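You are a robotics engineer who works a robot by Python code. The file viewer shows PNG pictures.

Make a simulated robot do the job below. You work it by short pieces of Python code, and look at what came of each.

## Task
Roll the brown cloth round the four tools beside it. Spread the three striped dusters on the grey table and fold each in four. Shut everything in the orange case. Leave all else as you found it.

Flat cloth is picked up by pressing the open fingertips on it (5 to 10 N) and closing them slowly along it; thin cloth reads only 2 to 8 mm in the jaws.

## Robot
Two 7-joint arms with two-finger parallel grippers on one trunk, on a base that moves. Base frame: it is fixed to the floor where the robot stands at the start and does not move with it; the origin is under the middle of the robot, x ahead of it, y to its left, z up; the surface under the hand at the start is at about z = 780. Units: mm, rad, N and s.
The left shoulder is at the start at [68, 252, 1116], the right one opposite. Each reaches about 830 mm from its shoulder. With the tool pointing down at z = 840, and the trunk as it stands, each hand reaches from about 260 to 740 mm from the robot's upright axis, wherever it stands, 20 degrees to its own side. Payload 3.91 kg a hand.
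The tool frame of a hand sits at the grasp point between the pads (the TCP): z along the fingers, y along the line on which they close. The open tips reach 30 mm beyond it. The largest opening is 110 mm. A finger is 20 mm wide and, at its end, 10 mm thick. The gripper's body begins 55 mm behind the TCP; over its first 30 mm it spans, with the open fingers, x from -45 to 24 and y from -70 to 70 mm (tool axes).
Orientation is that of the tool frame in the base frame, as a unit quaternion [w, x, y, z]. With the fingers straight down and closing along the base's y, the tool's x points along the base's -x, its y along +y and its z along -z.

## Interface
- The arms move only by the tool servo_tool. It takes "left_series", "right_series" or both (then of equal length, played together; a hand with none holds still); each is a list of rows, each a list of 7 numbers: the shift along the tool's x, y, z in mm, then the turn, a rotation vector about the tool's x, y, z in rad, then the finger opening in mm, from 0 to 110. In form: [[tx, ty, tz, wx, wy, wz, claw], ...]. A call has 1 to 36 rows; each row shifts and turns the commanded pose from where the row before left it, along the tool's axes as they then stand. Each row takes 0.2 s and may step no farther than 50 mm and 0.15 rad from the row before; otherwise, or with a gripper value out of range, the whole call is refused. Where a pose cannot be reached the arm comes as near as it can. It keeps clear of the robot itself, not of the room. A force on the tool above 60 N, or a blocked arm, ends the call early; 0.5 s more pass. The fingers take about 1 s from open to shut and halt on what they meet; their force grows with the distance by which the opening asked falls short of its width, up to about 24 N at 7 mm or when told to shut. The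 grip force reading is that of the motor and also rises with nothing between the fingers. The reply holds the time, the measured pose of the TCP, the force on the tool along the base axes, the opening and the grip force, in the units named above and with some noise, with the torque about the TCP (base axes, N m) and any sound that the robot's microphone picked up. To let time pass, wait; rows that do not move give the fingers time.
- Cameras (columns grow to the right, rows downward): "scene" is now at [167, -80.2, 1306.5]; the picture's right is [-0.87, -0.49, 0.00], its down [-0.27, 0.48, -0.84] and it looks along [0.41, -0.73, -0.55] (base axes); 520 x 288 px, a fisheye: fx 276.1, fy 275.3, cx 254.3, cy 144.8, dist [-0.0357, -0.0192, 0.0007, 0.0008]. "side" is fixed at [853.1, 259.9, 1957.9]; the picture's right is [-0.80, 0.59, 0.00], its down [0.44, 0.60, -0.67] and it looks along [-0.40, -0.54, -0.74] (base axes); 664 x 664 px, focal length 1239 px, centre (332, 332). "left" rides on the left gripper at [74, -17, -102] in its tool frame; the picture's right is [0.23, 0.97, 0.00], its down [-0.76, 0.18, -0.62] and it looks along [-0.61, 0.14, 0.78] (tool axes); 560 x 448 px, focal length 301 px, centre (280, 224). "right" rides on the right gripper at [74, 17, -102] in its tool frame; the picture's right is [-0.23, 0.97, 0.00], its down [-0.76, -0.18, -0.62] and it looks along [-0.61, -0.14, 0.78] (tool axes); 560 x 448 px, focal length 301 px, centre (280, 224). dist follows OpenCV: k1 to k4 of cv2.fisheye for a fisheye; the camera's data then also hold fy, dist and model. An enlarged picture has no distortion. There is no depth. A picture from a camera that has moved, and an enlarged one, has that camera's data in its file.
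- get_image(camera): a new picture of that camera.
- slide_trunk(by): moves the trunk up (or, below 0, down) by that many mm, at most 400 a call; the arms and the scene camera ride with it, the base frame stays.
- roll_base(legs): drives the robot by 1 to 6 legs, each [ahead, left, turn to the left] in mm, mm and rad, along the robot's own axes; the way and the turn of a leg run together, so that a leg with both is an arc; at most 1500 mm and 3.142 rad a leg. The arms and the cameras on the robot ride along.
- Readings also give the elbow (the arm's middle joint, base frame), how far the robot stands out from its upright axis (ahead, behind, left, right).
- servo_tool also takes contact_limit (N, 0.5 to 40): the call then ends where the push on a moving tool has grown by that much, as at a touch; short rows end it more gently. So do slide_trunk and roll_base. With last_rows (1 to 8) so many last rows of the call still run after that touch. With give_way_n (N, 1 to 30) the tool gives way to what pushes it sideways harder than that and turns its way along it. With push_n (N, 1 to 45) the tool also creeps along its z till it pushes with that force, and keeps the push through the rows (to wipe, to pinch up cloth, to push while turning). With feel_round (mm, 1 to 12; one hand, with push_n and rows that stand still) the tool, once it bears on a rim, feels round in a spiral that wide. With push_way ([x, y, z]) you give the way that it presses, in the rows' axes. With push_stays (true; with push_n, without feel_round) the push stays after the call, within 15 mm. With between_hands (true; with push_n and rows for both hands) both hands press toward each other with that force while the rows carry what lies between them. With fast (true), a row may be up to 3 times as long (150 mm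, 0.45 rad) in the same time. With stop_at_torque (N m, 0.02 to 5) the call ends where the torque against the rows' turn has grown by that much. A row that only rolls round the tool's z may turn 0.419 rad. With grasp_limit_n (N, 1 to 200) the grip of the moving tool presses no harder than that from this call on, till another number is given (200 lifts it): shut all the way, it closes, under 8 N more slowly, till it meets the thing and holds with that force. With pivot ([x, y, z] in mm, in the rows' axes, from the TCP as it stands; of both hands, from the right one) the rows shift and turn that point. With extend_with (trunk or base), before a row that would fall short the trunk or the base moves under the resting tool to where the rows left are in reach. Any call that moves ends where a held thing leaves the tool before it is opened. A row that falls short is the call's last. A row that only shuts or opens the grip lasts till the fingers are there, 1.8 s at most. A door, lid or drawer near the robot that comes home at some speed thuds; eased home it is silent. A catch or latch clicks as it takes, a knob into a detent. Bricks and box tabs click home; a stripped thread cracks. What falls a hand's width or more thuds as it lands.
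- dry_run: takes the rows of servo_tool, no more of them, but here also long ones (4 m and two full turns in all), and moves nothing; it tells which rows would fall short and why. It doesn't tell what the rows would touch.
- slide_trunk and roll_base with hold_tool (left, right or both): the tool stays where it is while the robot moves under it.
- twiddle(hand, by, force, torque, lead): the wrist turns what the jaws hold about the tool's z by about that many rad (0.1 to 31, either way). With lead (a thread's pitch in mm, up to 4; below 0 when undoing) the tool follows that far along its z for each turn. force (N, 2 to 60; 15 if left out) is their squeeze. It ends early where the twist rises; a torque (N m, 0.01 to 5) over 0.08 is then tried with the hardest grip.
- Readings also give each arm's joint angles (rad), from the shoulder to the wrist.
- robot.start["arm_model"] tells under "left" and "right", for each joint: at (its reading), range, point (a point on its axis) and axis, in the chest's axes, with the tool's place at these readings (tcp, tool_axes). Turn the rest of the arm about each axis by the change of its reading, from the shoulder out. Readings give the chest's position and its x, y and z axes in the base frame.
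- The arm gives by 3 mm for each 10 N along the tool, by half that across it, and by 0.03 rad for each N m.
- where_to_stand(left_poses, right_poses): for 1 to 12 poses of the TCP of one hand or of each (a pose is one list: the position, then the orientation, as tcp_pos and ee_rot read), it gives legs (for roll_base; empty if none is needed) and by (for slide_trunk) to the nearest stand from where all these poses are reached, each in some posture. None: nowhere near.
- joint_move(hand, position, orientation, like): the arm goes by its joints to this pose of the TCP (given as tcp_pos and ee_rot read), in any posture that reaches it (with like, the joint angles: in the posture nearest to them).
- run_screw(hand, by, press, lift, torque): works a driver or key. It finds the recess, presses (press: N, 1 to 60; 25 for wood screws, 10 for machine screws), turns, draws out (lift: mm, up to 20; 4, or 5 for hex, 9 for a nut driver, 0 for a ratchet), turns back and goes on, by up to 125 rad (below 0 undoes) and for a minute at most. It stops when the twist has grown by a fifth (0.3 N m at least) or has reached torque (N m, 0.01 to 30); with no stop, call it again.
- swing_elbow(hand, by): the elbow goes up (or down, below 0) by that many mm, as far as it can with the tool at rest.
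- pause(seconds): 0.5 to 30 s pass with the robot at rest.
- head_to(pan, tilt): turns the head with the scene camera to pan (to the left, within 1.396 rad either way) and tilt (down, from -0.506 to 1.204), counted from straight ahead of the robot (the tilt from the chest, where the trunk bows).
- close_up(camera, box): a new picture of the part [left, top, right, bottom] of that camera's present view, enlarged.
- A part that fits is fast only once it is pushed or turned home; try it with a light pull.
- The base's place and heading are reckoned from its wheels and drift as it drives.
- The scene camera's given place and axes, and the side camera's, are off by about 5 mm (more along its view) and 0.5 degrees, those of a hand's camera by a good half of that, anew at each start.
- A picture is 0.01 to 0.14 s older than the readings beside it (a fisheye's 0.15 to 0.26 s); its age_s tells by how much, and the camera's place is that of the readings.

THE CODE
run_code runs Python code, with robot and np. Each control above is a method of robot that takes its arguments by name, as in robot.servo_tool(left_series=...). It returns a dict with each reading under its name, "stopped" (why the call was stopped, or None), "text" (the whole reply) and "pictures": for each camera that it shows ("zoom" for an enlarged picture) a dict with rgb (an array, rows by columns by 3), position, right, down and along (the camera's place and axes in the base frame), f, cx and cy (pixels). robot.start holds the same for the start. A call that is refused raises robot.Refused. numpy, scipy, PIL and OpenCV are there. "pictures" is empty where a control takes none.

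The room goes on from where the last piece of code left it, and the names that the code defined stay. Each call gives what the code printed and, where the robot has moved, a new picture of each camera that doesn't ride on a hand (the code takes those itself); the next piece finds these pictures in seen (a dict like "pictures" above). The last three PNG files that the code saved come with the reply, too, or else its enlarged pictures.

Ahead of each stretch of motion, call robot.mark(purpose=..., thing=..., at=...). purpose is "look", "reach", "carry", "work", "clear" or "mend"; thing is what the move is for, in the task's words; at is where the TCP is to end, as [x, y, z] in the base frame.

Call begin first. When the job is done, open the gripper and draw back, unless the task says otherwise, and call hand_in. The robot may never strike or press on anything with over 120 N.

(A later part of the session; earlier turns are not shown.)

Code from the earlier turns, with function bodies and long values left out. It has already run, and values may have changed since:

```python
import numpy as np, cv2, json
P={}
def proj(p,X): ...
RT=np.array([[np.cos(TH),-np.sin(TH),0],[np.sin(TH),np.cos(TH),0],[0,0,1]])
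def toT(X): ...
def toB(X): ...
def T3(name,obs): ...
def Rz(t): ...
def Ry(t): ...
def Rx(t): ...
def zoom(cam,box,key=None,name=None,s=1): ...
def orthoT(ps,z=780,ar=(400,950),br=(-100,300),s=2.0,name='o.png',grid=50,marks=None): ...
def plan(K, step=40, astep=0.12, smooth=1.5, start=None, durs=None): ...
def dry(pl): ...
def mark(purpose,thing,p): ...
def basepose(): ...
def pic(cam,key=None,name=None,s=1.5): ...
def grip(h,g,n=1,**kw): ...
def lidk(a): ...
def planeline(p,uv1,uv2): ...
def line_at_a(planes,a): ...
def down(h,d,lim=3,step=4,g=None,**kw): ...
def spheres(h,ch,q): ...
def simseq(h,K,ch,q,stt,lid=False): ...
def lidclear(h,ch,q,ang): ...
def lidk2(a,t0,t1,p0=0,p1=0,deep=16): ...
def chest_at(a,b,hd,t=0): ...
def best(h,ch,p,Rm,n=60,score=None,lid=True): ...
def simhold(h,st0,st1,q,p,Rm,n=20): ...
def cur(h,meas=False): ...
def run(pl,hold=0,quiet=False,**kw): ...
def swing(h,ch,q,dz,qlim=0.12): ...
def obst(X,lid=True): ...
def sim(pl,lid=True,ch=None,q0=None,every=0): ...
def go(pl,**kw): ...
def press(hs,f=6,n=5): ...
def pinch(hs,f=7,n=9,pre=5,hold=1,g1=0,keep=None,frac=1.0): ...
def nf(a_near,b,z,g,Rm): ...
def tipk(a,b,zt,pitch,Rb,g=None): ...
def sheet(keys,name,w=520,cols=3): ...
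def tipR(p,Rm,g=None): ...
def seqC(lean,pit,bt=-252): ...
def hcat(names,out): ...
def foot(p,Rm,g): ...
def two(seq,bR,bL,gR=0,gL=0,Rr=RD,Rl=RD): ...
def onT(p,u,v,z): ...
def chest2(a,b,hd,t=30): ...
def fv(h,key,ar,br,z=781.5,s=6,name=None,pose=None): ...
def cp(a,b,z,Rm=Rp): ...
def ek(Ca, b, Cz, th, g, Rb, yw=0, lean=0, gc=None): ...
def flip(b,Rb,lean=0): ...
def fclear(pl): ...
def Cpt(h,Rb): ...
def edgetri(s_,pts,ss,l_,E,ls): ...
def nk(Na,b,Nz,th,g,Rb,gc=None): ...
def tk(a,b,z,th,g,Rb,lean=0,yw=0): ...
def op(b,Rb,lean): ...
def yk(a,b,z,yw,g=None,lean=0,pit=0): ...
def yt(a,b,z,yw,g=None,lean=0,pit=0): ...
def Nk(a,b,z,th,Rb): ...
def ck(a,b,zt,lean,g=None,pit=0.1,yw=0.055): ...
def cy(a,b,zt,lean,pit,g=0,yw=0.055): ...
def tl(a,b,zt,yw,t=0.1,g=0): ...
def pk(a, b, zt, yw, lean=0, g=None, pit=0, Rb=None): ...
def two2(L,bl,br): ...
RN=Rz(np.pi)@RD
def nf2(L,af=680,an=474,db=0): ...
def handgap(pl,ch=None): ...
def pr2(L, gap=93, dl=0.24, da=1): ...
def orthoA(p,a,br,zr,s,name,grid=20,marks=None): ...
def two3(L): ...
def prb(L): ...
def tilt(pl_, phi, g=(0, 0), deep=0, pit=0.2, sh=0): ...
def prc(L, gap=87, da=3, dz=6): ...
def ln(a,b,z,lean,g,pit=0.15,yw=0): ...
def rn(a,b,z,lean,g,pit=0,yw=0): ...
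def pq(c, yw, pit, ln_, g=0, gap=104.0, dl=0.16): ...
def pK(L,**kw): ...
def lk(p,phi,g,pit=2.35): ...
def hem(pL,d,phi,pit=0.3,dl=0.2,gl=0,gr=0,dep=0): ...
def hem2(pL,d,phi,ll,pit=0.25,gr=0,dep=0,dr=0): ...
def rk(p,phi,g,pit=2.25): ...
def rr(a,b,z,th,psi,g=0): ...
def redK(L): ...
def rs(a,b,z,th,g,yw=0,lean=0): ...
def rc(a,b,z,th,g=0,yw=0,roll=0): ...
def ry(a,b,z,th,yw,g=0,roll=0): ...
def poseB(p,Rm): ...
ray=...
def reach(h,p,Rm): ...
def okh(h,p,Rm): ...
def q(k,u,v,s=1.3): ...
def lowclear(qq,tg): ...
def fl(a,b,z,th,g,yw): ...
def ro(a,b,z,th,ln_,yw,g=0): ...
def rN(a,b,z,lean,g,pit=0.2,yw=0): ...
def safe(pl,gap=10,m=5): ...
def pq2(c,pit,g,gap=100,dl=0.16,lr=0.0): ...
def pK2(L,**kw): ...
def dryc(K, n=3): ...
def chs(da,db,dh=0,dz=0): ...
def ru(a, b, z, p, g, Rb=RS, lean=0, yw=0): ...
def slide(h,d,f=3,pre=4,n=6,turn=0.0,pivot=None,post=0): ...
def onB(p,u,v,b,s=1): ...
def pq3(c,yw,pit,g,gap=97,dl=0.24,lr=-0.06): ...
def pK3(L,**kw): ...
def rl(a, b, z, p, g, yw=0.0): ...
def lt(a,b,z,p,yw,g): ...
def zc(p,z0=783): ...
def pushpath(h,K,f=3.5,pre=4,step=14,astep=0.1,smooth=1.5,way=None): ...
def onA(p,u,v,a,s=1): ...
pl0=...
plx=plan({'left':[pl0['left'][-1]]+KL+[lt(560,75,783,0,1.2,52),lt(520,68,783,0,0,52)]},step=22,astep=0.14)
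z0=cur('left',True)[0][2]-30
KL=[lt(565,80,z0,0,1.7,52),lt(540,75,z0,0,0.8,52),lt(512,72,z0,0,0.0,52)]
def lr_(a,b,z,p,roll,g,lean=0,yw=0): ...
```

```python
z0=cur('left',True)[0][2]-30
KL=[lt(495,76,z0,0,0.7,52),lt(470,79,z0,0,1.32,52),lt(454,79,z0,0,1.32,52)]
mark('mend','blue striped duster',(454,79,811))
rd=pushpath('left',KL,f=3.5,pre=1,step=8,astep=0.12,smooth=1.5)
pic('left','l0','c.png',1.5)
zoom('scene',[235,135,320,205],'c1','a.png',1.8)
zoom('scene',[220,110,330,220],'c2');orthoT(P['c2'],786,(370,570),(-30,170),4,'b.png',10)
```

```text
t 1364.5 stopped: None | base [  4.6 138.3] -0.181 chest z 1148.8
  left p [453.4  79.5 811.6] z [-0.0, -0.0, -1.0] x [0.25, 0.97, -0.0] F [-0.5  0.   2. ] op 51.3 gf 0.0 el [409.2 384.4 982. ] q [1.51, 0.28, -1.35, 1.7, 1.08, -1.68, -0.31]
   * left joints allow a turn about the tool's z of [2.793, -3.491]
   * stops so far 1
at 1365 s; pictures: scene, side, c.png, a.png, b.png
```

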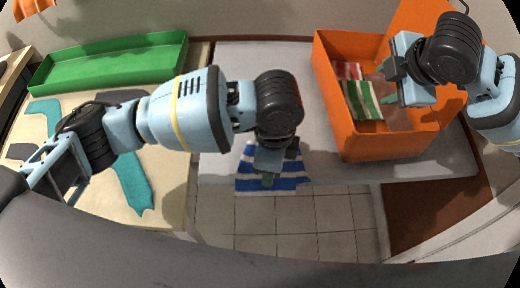

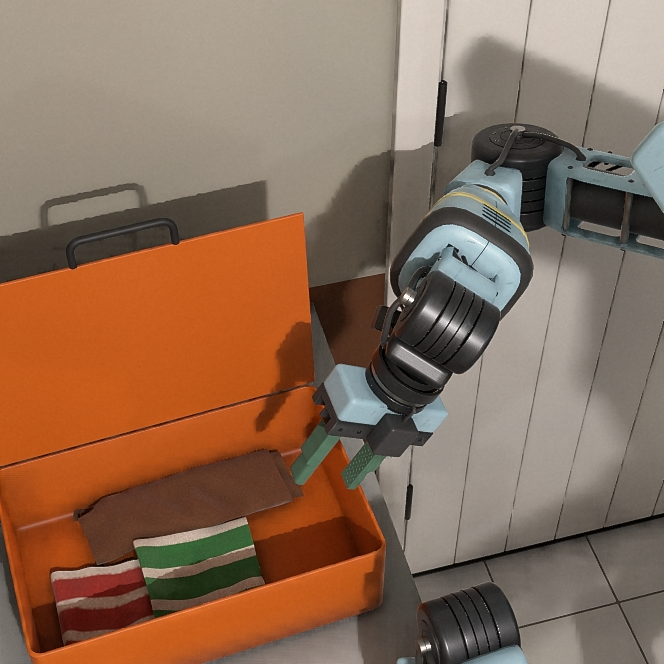

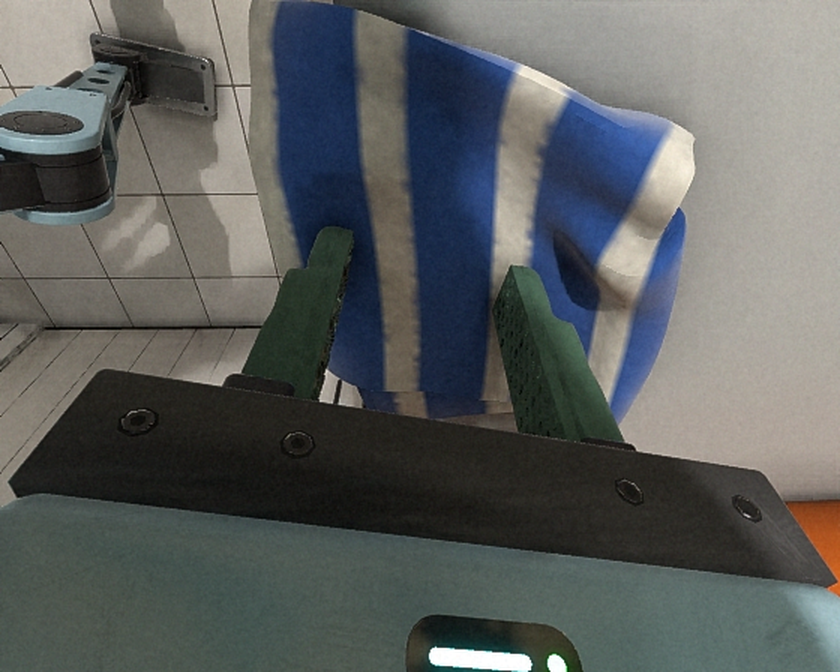

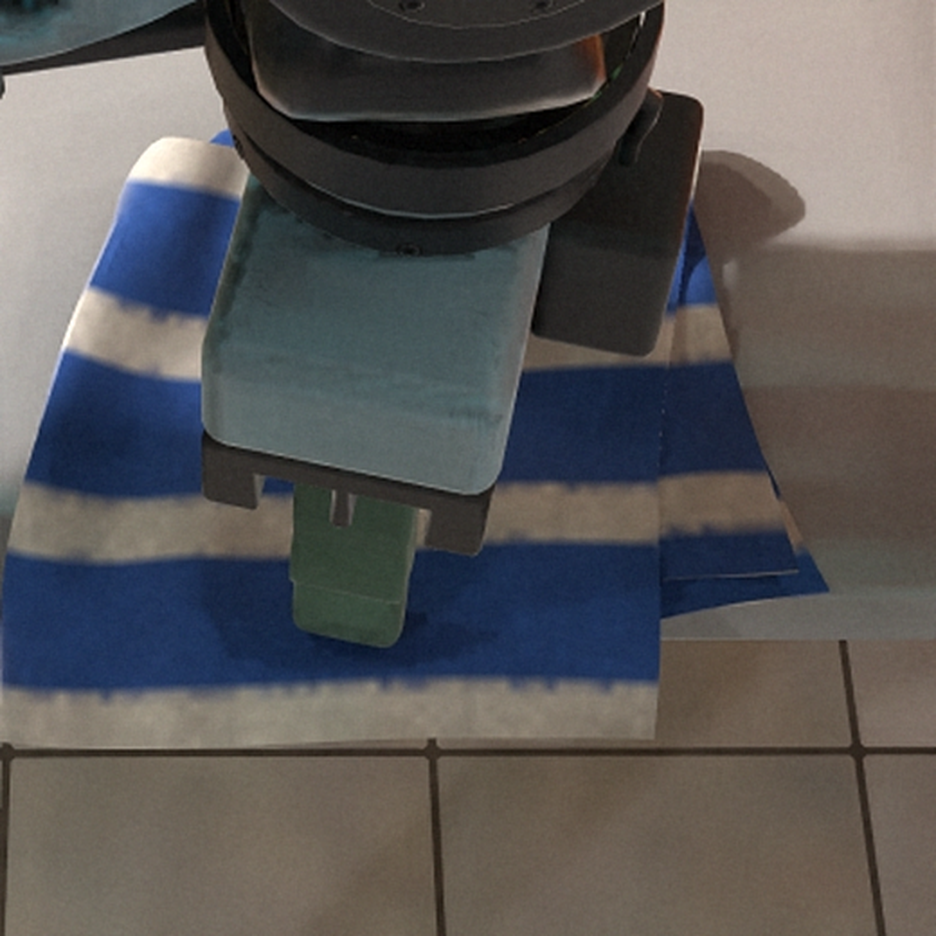

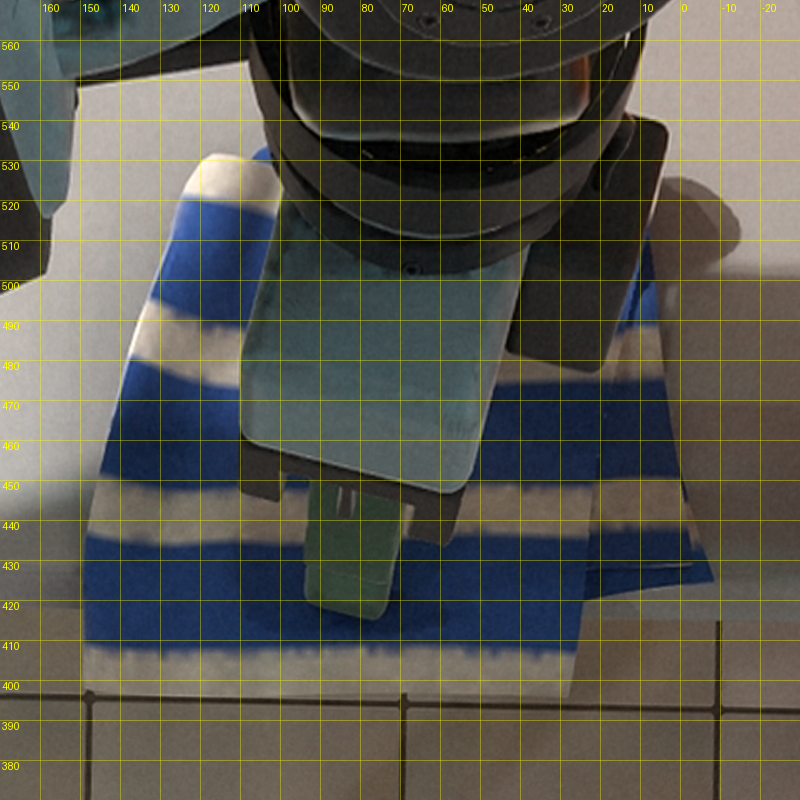

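```python
K={'left':[lr_(452,79,815,0.03,1.25,48),lr_(435,72,850,0.25,0.3,36),lr_(392,55,845,0.75,-0.9,28),lr_(378,44,792,1.15,-np.pi/2,26)]}
pl=plan(K,step=[16,26,26,18],astep=0.14,smooth=1.5)
plx=dict(pl);plx['right']=[cur('right')]*len(pl['left'])
if handgap(plx)>25 and safe(pl):
    mark('mend','blue striped duster',pl['left'][-1][0])
    rd=run(pl,hold=1)
    pic('left','l0','c.png',1.5)
    zoom('scene',[235,135,320,205],'c1','a.png',1.5)
```

```text
hand gap (97, 6, 'wrist', 'body')
 sim left worst (86, 'table', 'body', 0) arm (134, 'cream', 'elbow', 0) ok False q [1.89, -0.37, -2.37, 1.9, 0.65, -1.98, -2.0]
dry 26 rows: left hand would fall short: row 25, 26 (row 25: the arm would meet the robot's body; short by 11.0 mm and 0.122 rad; another posture of the arm reaches the last pose; with extend_with the robot looks for a place from which the rows are in reach)
NOT SAFE
at 1365 s; pictures: scene, side
```

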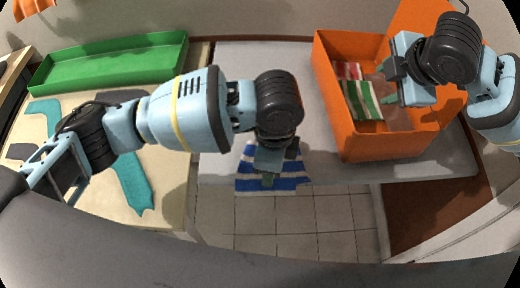

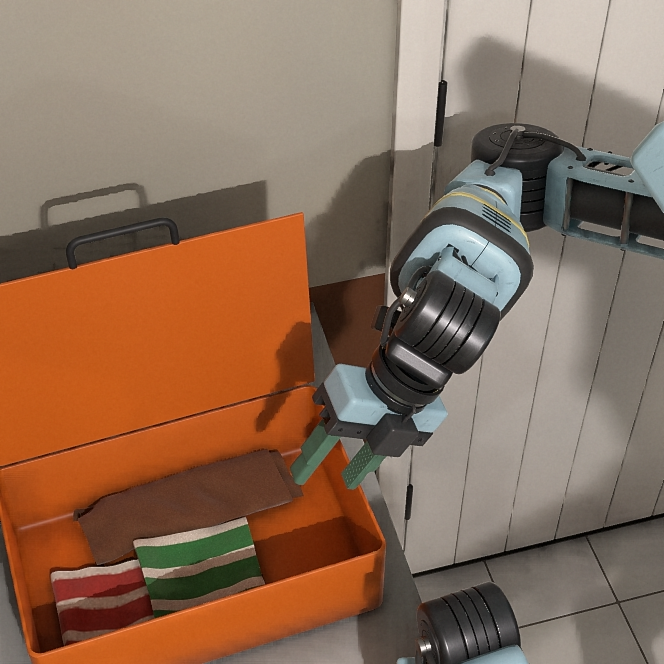

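```python
for le,p,a in ((0.15,1.15,385),(0.25,1.15,385),(0.15,1.05,385),(0.1,1.1,390)):
    K={'left':[lr_(452,79,815,0.03,1.25,48),lr_(435,72,850,0.25,0.3,36,le/2),lr_(398,55,842,0.72,-0.9,28,le),lr_(a,44,795,p,-np.pi/2,26,le),lr_(a,44,770,p,-np.pi/2,26,le)]}
    pl=plan(K,step=[16,26,26,18,20],astep=0.14,smooth=1.5);print(le,p,a);dry(pl)
```

```text
0.15 1.15 385
dry 28 rows: every row is in reach
0.25 1.15 385
dry 28 rows: every row is in reach
0.15 1.05 385
dry 27 rows: every row is in reach
0.1 1.1 390
dry 27 rows: every row is in reach
at 1365 s; pictures: scene, side
```

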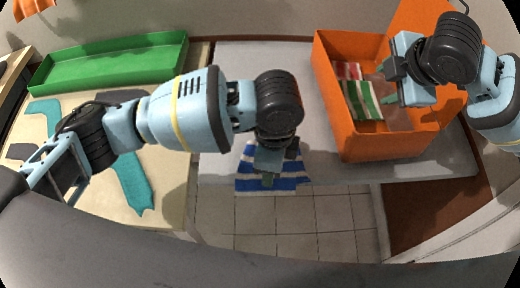

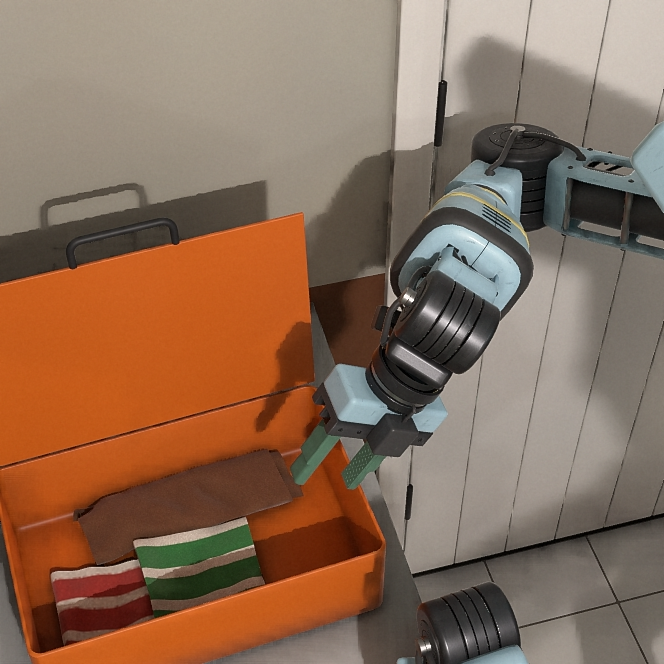

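```python
le,p,a=0.15,1.2,383
K={'left':[lr_(452,79,815,0.03,1.25,48),lr_(435,72,850,0.25,0.3,36,le/2),lr_(398,55,842,0.72,-0.9,28,le),lr_(a,46,797,p,-np.pi/2,24,le)]}
pl=plan(K,step=[16,26,26,18],astep=0.14,smooth=1.5)
plx=dict(pl);plx['right']=[cur('right')]*len(pl['left'])
if handgap(plx)>25 and safe(pl):
    mark('mend','blue striped duster',pl['left'][-1][0])
    rd=run(pl,hold=1)
    pic('left','l0','c.png',1.5)
    zoom('scene',[235,135,320,205],'c1','a.png',1.5)
```

```text
hand gap (101, 4, 'wrist', 'body')
 sim left worst (86, 'table', 'body', 0) arm (134, 'cream', 'elbow', 0) ok True q [1.92, -0.37, -2.45, 1.98, 0.51, -1.98, -1.94]
dry 27 rows: left hand would fall short: row 26 (row 26: the arm would meet the robot's body; short by 4.0 mm and 0.052 rad; another posture of the arm reaches the last pose; with extend_with the robot looks for a place from which the rows are in reach)
NOT SAFE
at 1365 s; pictures: scene, side
```

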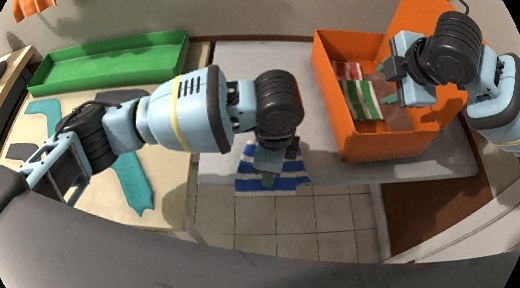

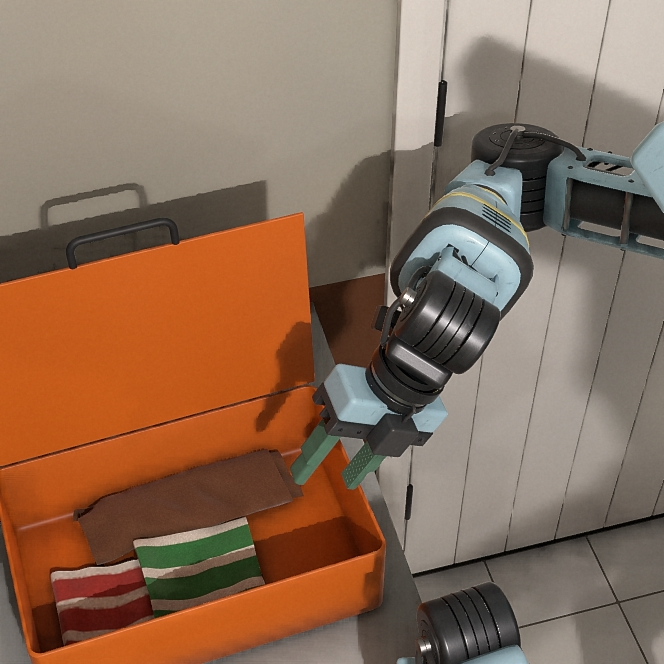

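```python
le,p,a=0.25,1.15,385
K={'left':[lr_(452,79,815,0.03,1.25,48),lr_(435,72,850,0.25,0.3,36,le/2),lr_(398,55,842,0.72,-0.9,28,le),lr_(a,44,795,p,-np.pi/2,24,le)]}
pl=plan(K,step=[16,26,26,18],astep=0.14,smooth=1.5)
plx=dict(pl);plx['right']=[cur('right')]*len(pl['left'])
if handgap(plx)>25 and safe(pl):
    mark('mend','blue striped duster',pl['left'][-1][0])
    rd=run(pl,hold=1)
    pic('left','l0','c.png',1.5)
    zoom('scene',[235,135,320,205],'c1','a.png',1.5)
```

```text
hand gap (103, 4, 'wrist', 'body')
 sim left worst (86, 'table', 'body', 0) arm (134, 'cream', 'elbow', 0) ok True q [1.94, -0.3, -2.46, 2.05, 0.38, -1.91, -1.97]
dry 27 rows: every row is in reach
SAFE
t 1370.7 stopped: None | base [  4.6 138.3] -0.181 chest z 1149.1
  left p [358.8  50.9 805.4] z [0.89, -0.24, -0.4] x [-0.22, -0.97, 0.1] F [ 2.3  1.1 -0.7] op 23.7 gf 0.0 el [ 404.   223.  1064.1] q [1.86, -0.23, -2.4, 2.04, 0.29, -1.95, -2.08]
   * left joints allow a turn about the tool's z of [0.175, -6.283]
   * stops so far 1
at 1371 s; pictures: scene, side, c.png, a.png
```

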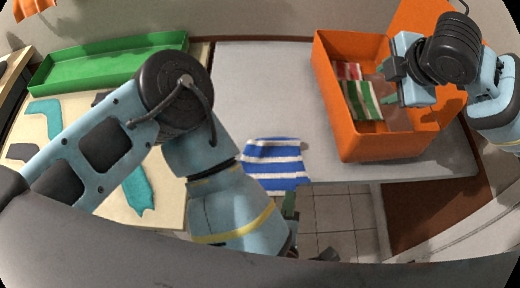

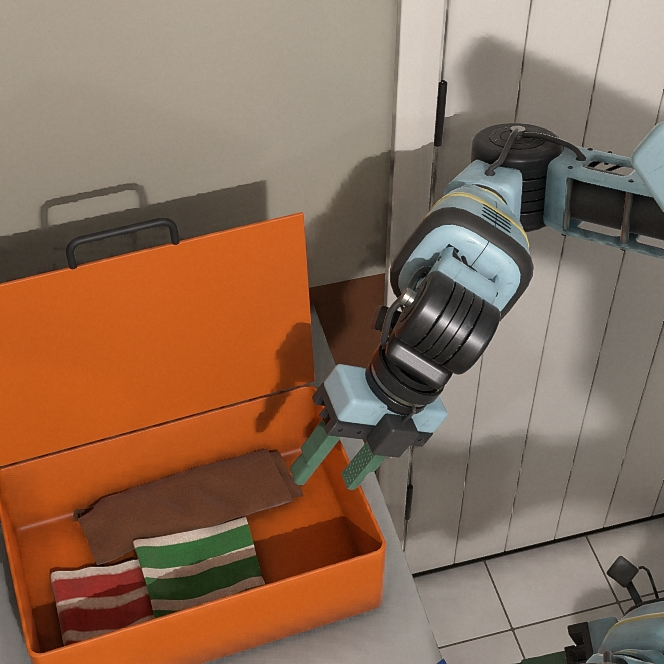

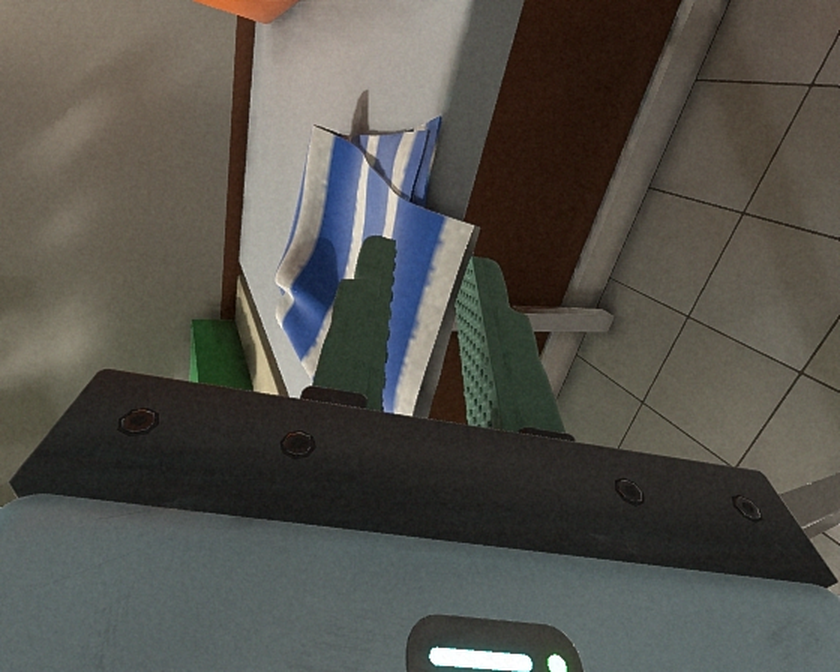

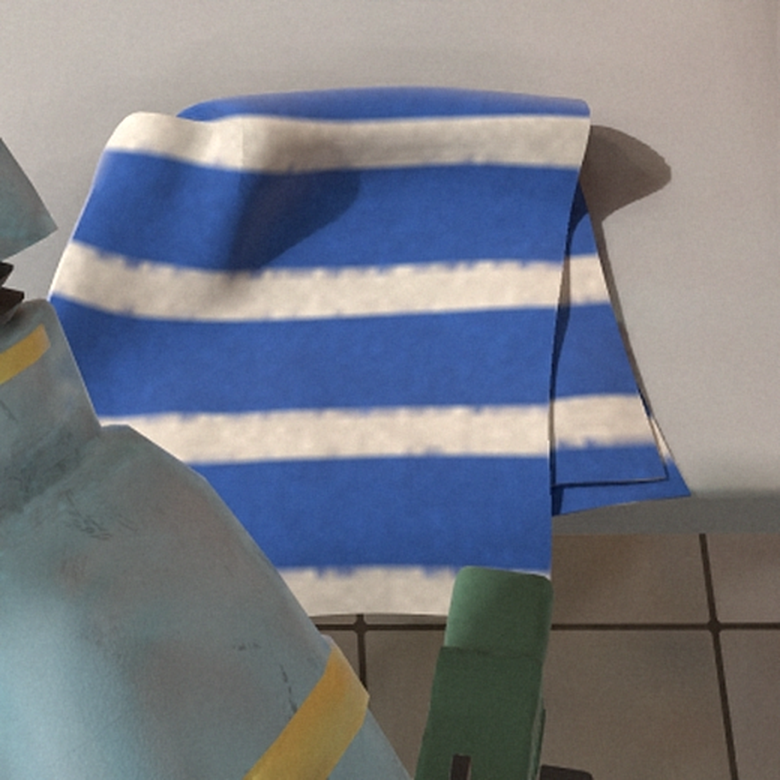

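```python
zoom('left',[255,125,345,290],'l1','c.png',1.8)
zoom('left',[290,130,340,180],'l2','d.png',1.4)
```

```text
at 1371 s; pictures: c.png, d.png
```

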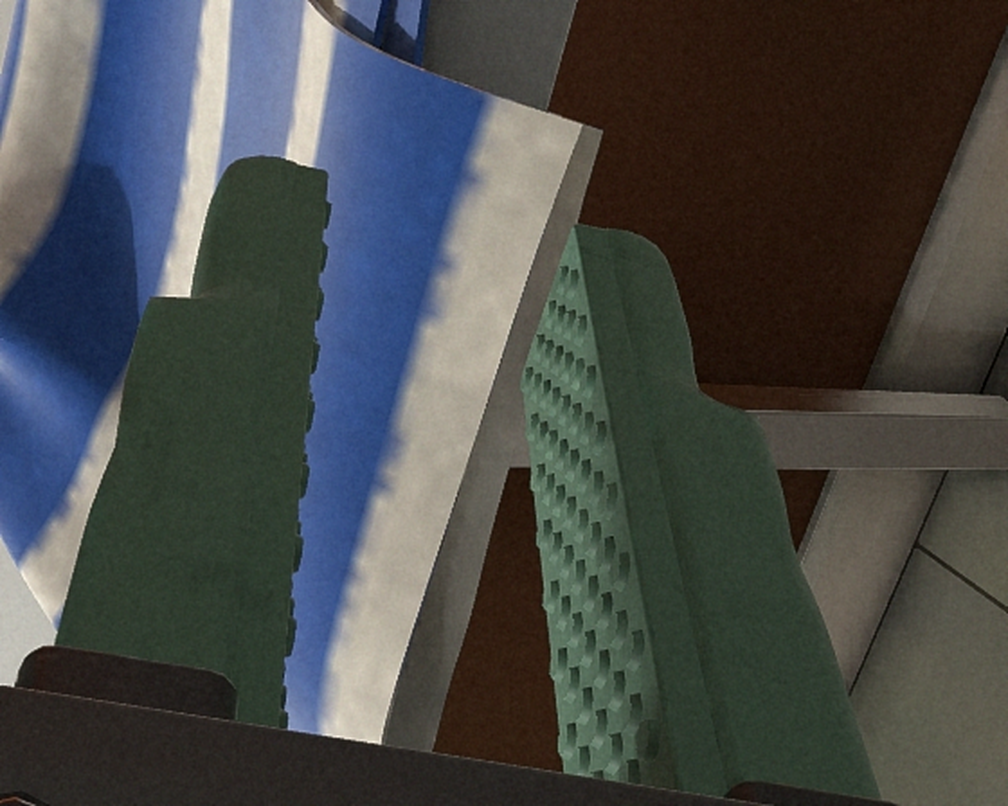

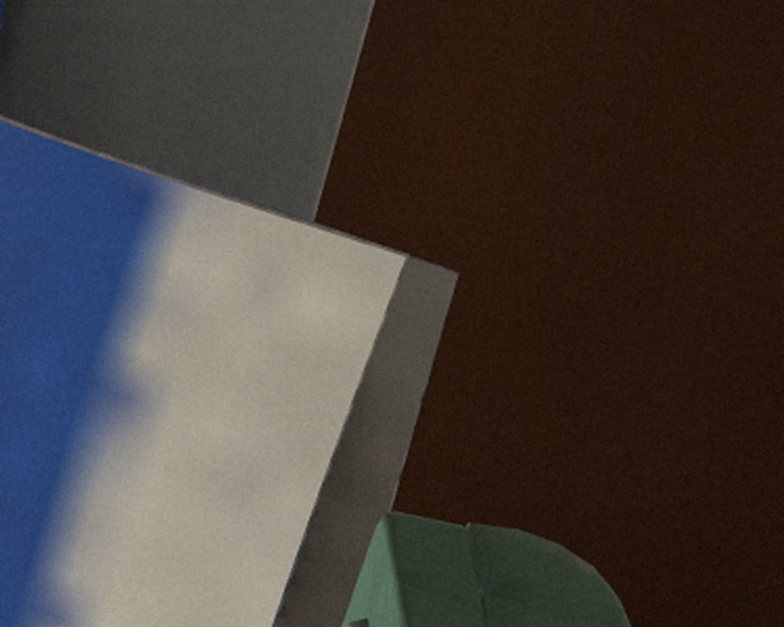

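```python
zoom('scene',[258,178,298,198],'c3','a.png',1.6)
T3('Wa',[q('l2',405,256,1.4),q('c1',551,612,1.5)])
o=toT(np.array(P['l1']['position']));print('cam',o,toT(np.array(P['c1']['position'])))
def onA(p,u,v,a,s=1):
    o=toT(np.array(p['position']));d=RT.T@ray(p,u/s,v/s);return (o+d*(a-o[0])/d[0]).round(1)
for a in (398,402,406,410):
    print(a,'top',[onA(P['l1'],u,v,a,1.8).tolist() for u,v in ((583,124),(480,400),(383,743))],'bot',[onA(P['l1'],u,v,a,1.8).tolist() for u,v in ((602,130),(508,468),(433,750))])
for z in (765,770,775,780): print(z,onT(P['c1'],440/1.5,614/1.5,z),onT(P['c1'],300/1.5,616/1.5,z))
```

```text
Wa [402.3  27.3 766. ] [4.7 4.7]
cam [258.4   4.4 868.9] [ 189.8  114.7 1297.3]
398 top [[398.0, 30.9, 766.4], [398.0, 65.8, 770.4], [398.0, 117.3, 771.3]] bot [[398.0, 31.3, 763.5], [398.0, 75.2, 763.4], [398.0, 119.5, 762.7]]
402 top [[402.0, 31.6, 763.4], [402.0, 67.5, 767.6], [402.0, 120.5, 768.5]] bot [[402.0, 32.0, 760.5], [402.0, 77.2, 760.4], [402.0, 122.8, 759.7]]
406 top [[406.0, 32.4, 760.5], [406.0, 69.3, 764.8], [406.0, 123.7, 765.7]] bot [[406.0, 32.8, 757.5], [406.0, 79.2, 757.4], [406.0, 126.1, 756.7]]
410 top [[410.0, 33.2, 757.6], [410.0, 71.0, 761.9], [410.0, 127.0, 762.9]] bot [[410.0, 33.6, 754.5], [410.0, 81.3, 754.4], [410.0, 129.4, 753.6]]
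765 [405.3  48.6 765. ] [405.5  80.9 765. ]
770 [403.2  49.2 770. ] [403.5  81.3 770. ]
775 [401.2  49.8 775. ] [401.4  81.6 775. ]
780 [399.2  50.4 780. ] [399.4  81.9 780. ]
at 1371 s; pictures: a.png
```

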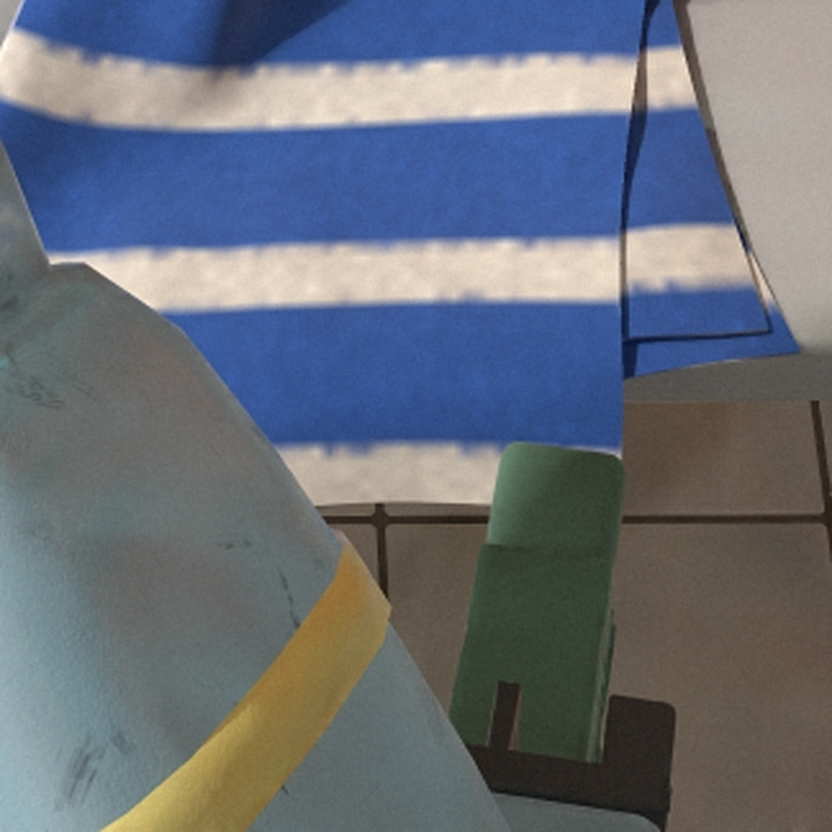

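```python
pL,RL,gL=cur('left',True)
for sx,uv in ((10,(577,226)),(-10,(522,378))):
    X=pL+RL@np.array([sx,gL/2,30]);print('told L',X,np.array(proj(P['l1'],toB(X)))*1.8,uv,'seen at same a',onA(P['l1'],*uv,X[0],1.8))
X=pL+RL@np.array([10,-gL/2,30]);print('told U',X,np.array(proj(P['l1'],toB(X)))*1.8,(328,172),onA(P['l1'],328,172,X[0],1.8))
```

```text
told L [378.4  34.  783.7] [541. 188.] (577, 226) seen at same a [378.4  37.5 778.1]
told L [382.8  53.4 781.7] [488.3 351.7] (522, 378) seen at same a [382.8  56.3 776.4]
told U [388.   34.  805.4] [307.2 137.7] (328, 172) [388.   37.1 802.4]
at 1371 s; pictures: none, as the robot has not moved
```

```python
def ll(a,b,z,p=1.15,g=24,le=0.22):
    Rm=lr_(0,0,0,p,-np.pi/2,g,le)[1];return tipR(np.array([a,b,z])-g/2*Rm[:,1],Rm,g)
pl=plan({'left':[ll(384,75,780),ll(394,85,773)]},step=[12,6],smooth=1)
if safe(pl):
    mark('mend','blue striped duster',pl['left'][-1][0])
    rd=run(pl,hold=1)
    zoom('left',[255,90,365,250],'l1','c.png',1.8)
```

```text
sim left worst (98, 'cream', 'body', 7) arm (110, 'cream', 'fore', 7) ok True q [1.87, -0.15, -2.48, 2.1, 0.25, -1.95, -2.03]
dry 7 rows: every row is in reach
SAFE
t 1372.3 stopped: None | base [  4.6 138.3] -0.181 chest z 1149.4
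  left p [372.1  91.7 794.7] z [0.89, -0.22, -0.4] x [-0.2, -0.98, 0.09] F [ 1.6  1.6 -0.8] op 23.7 gf 0.0 el [ 417.3  261.4 1053.2] q [1.83, -0.11, -2.45, 2.1, 0.19, -1.96, -2.08]
   * left joints allow a turn about the tool's z of [1.047, -6.283]
   * stops so far 1
at 1372 s; pictures: scene, side, c.png
```

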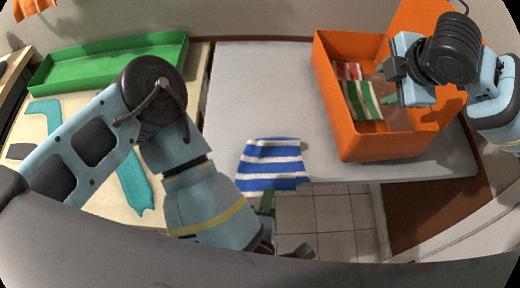

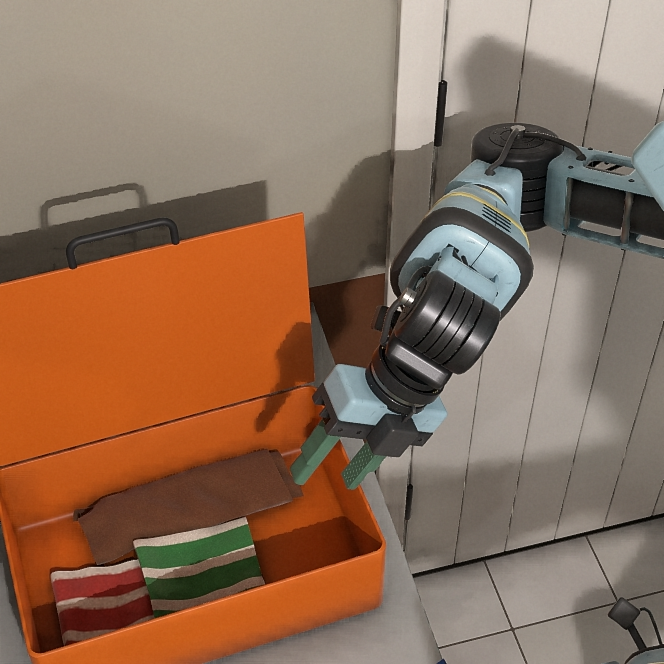

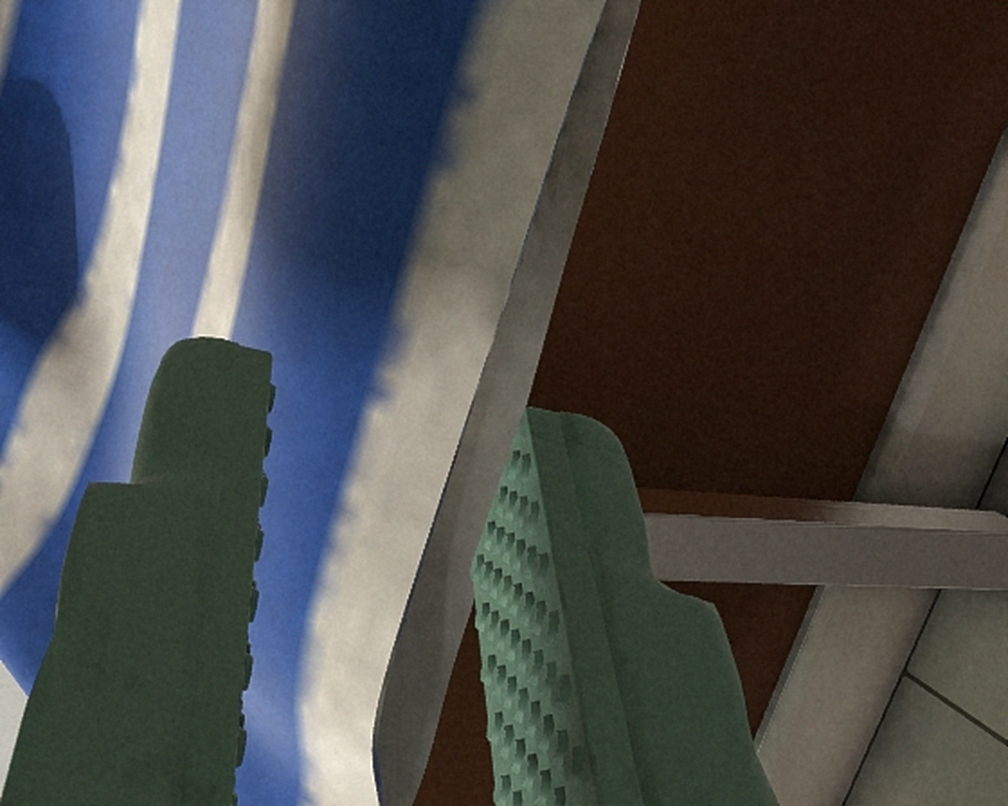

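```python
pl=plan({'left':[ll(402,85,769.5),ll(411,85,768),ll(414,84,774),ll(415,80,782)]},step=[4,4,4,4],smooth=0.7)
if safe(pl):
    mark('mend','blue striped duster',pl['left'][-1][0])
    rd=run(pl,hold=1)
    zoom('left',[230,40,390,270],'l1','c.png',1.8)
```

```text
sim left worst (91, 'table', 'body', 5) arm (99, 'cream', 'fore', 5) ok True q [1.89, -0.09, -2.43, 2.09, 0.21, -1.9, -2.11]
dry 10 rows: every row is in reach
SAFE
t 1374.6 stopped: None | base [  4.6 138.3] -0.181 chest z 1149.4
  left p [393.   85.9 805. ] z [0.89, -0.22, -0.4] x [-0.2, -0.98, 0.09] F [ 2.1  1.2 -0.8] op 23.9 gf 0.0 el [ 423.9  266.8 1071.1] q [1.89, -0.09, -2.42, 2.09, 0.21, -1.9, -2.11]
   * left joints allow a turn about the tool's z of [0.698, -6.283]
   * stops so far 1
at 1375 s; pictures: scene, side, c.png
```

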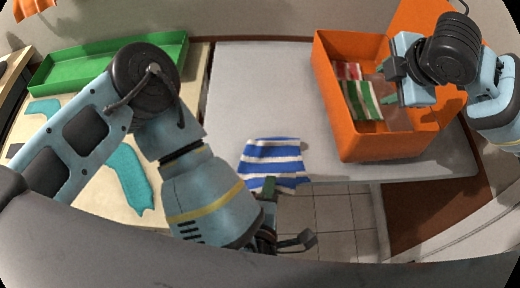

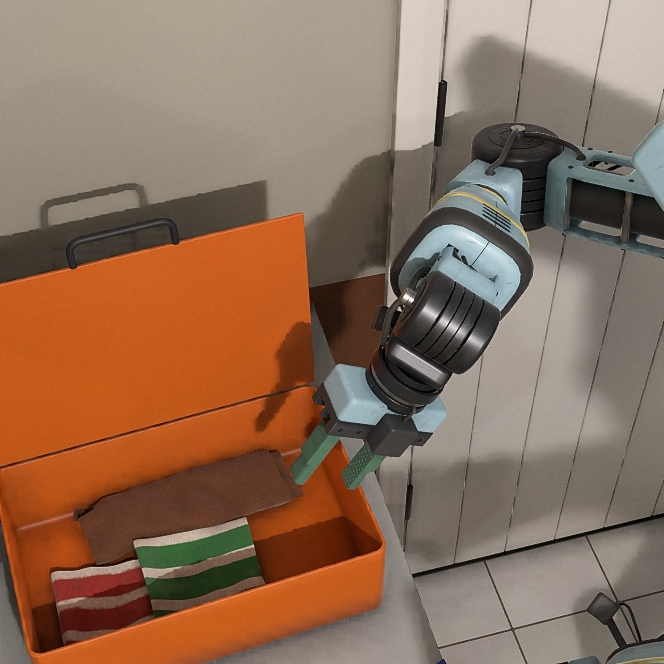

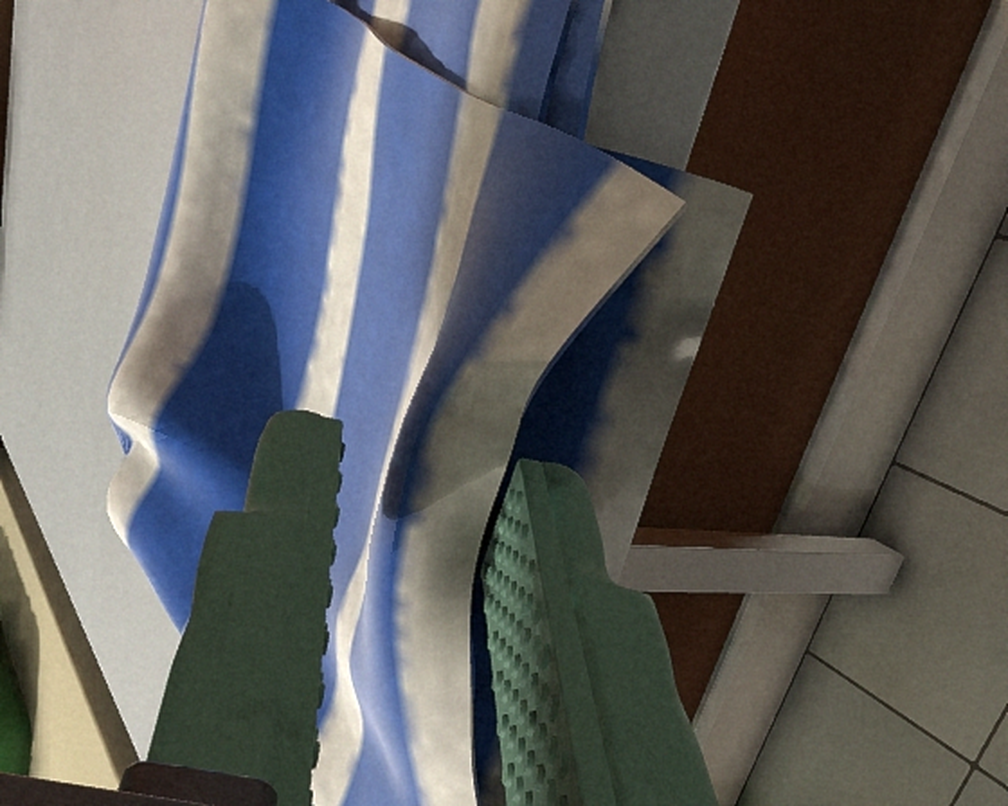

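```python
zoom('scene',[250,165,305,205],'c3','a.png',1.7)
zoom('left',[285,150,345,230],'l2','c.png',1.6)
```

```text
at 1375 s; pictures: a.png, c.png
```

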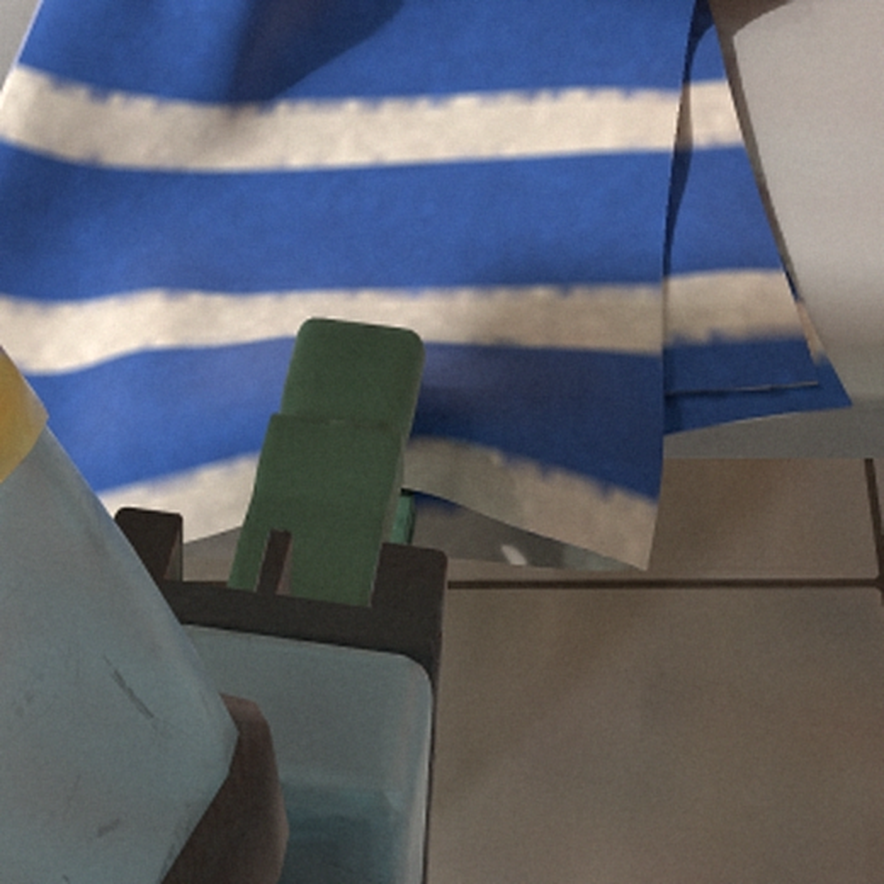

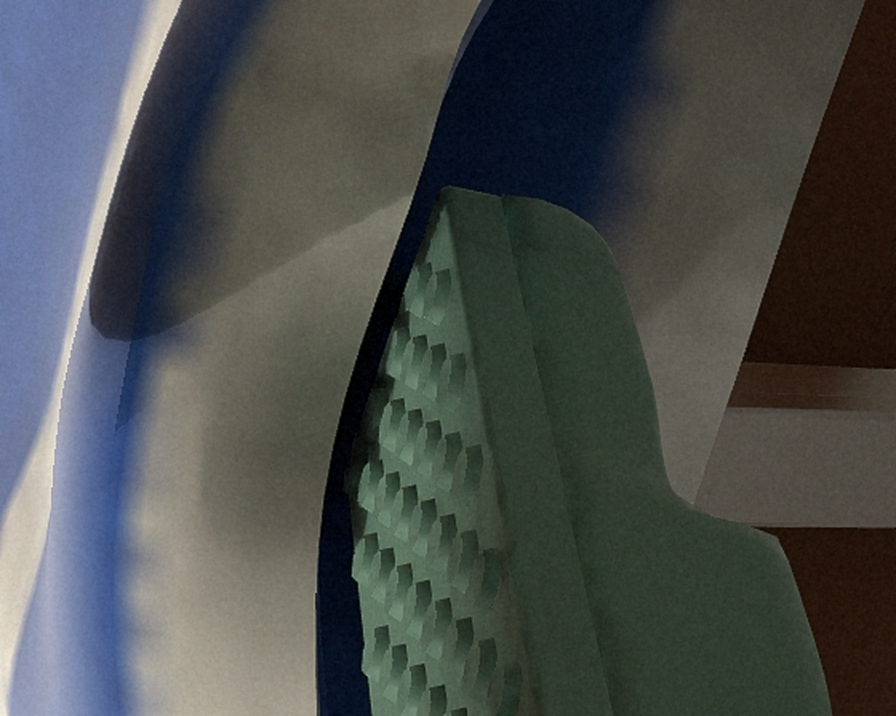

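```python
pl=plan({'left':[ll(414,78,792),ll(413,76,801)]},step=[4,4],smooth=0.7)
if safe(pl):
    mark('mend','blue striped duster',pl['left'][-1][0])
    rd=run(pl,hold=1)
    zoom('left',[230,40,390,270],'l1','c.png',1.5)
    zoom('scene',[250,160,305,200],'c3','a.png',1.4)
```

```text
sim left worst (92, 'table', 'body', 0) arm (111, 'cream', 'fore', 0) ok True q [1.92, -0.08, -2.39, 2.13, 0.24, -1.92, -2.13]
dry 6 rows: every row is in reach
SAFE
t 1376.3 stopped: None | base [  4.6 138.3] -0.181 chest z 1149.4
  left p [390.9  82.7 823.8] z [0.89, -0.22, -0.4] x [-0.2, -0.98, 0.08] F [ 1.9  1.4 -0.4] op 23.9 gf 0.0 el [ 426.   266.6 1082.8] q [1.92, -0.09, -2.38, 2.13, 0.24, -1.92, -2.13]
   * left joints allow a turn about the tool's z of [0.698, -6.283]
   * stops so far 1
at 1376 s; pictures: scene, side, c.png, a.png
```

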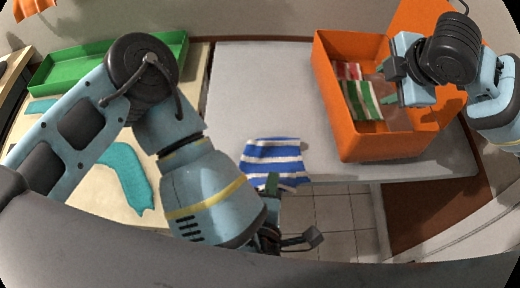

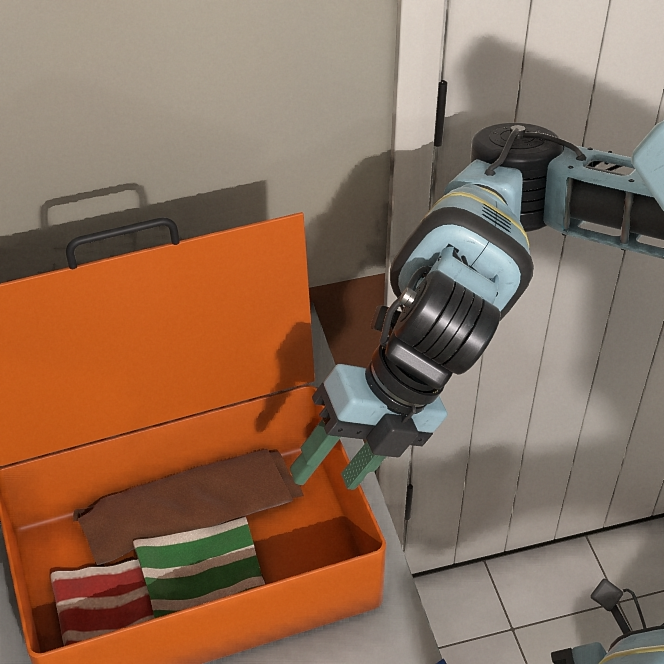

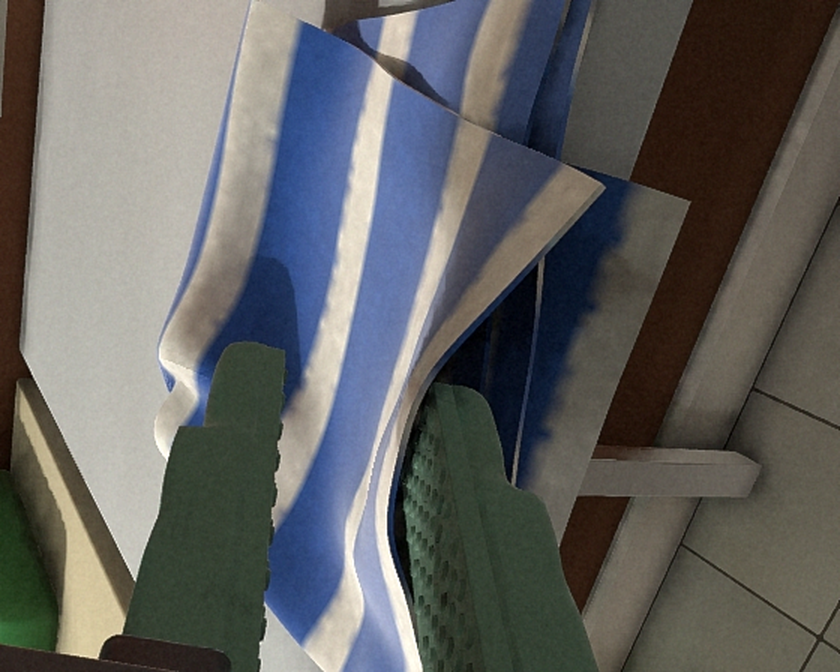

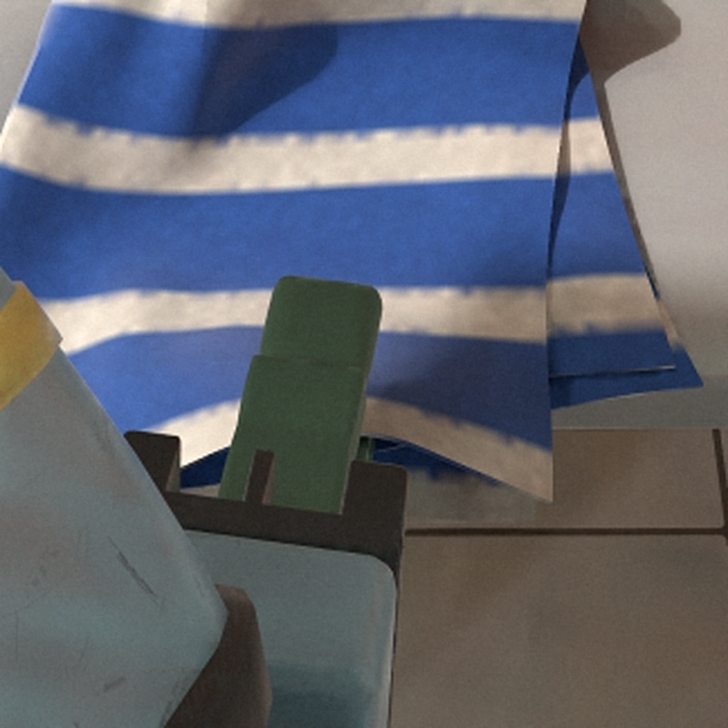

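```python
pl=plan({'left':[ll(424,70,797),ll(428,56,797),ll(428,43,797)]},step=[4,5,5],smooth=0.7)
if safe(pl):
    mark('mend','blue striped duster',pl['left'][-1][0])
    rd=run(pl,hold=1)
    zoom('left',[230,60,390,270],'l1','c.png',1.5)
    zoom('scene',[260,155,315,195],'c3','a.png',1.4)
```

```text
sim left worst (86, 'table', 'body', 7) arm (125, 'cream', 'fore', 4) ok True q [1.92, -0.13, -2.35, 2.02, 0.27, -1.84, -2.17]
dry 10 rows: every row is in reach
SAFE
t 1378.7 stopped: None | base [  4.6 138.3] -0.181 chest z 1149.4
  left p [406.2  48.8 820. ] z [0.89, -0.22, -0.4] x [-0.2, -0.98, 0.08] F [ 1.8  1.3 -0.6] op 23.7 gf 0.1 el [ 420.6  252.8 1084. ] q [1.92, -0.13, -2.34, 2.01, 0.27, -1.84, -2.17]
   * left joints allow a turn about the tool's z of [0.524, -6.283]
   * stops so far 1
at 1379 s; pictures: scene, side, c.png, a.png
```

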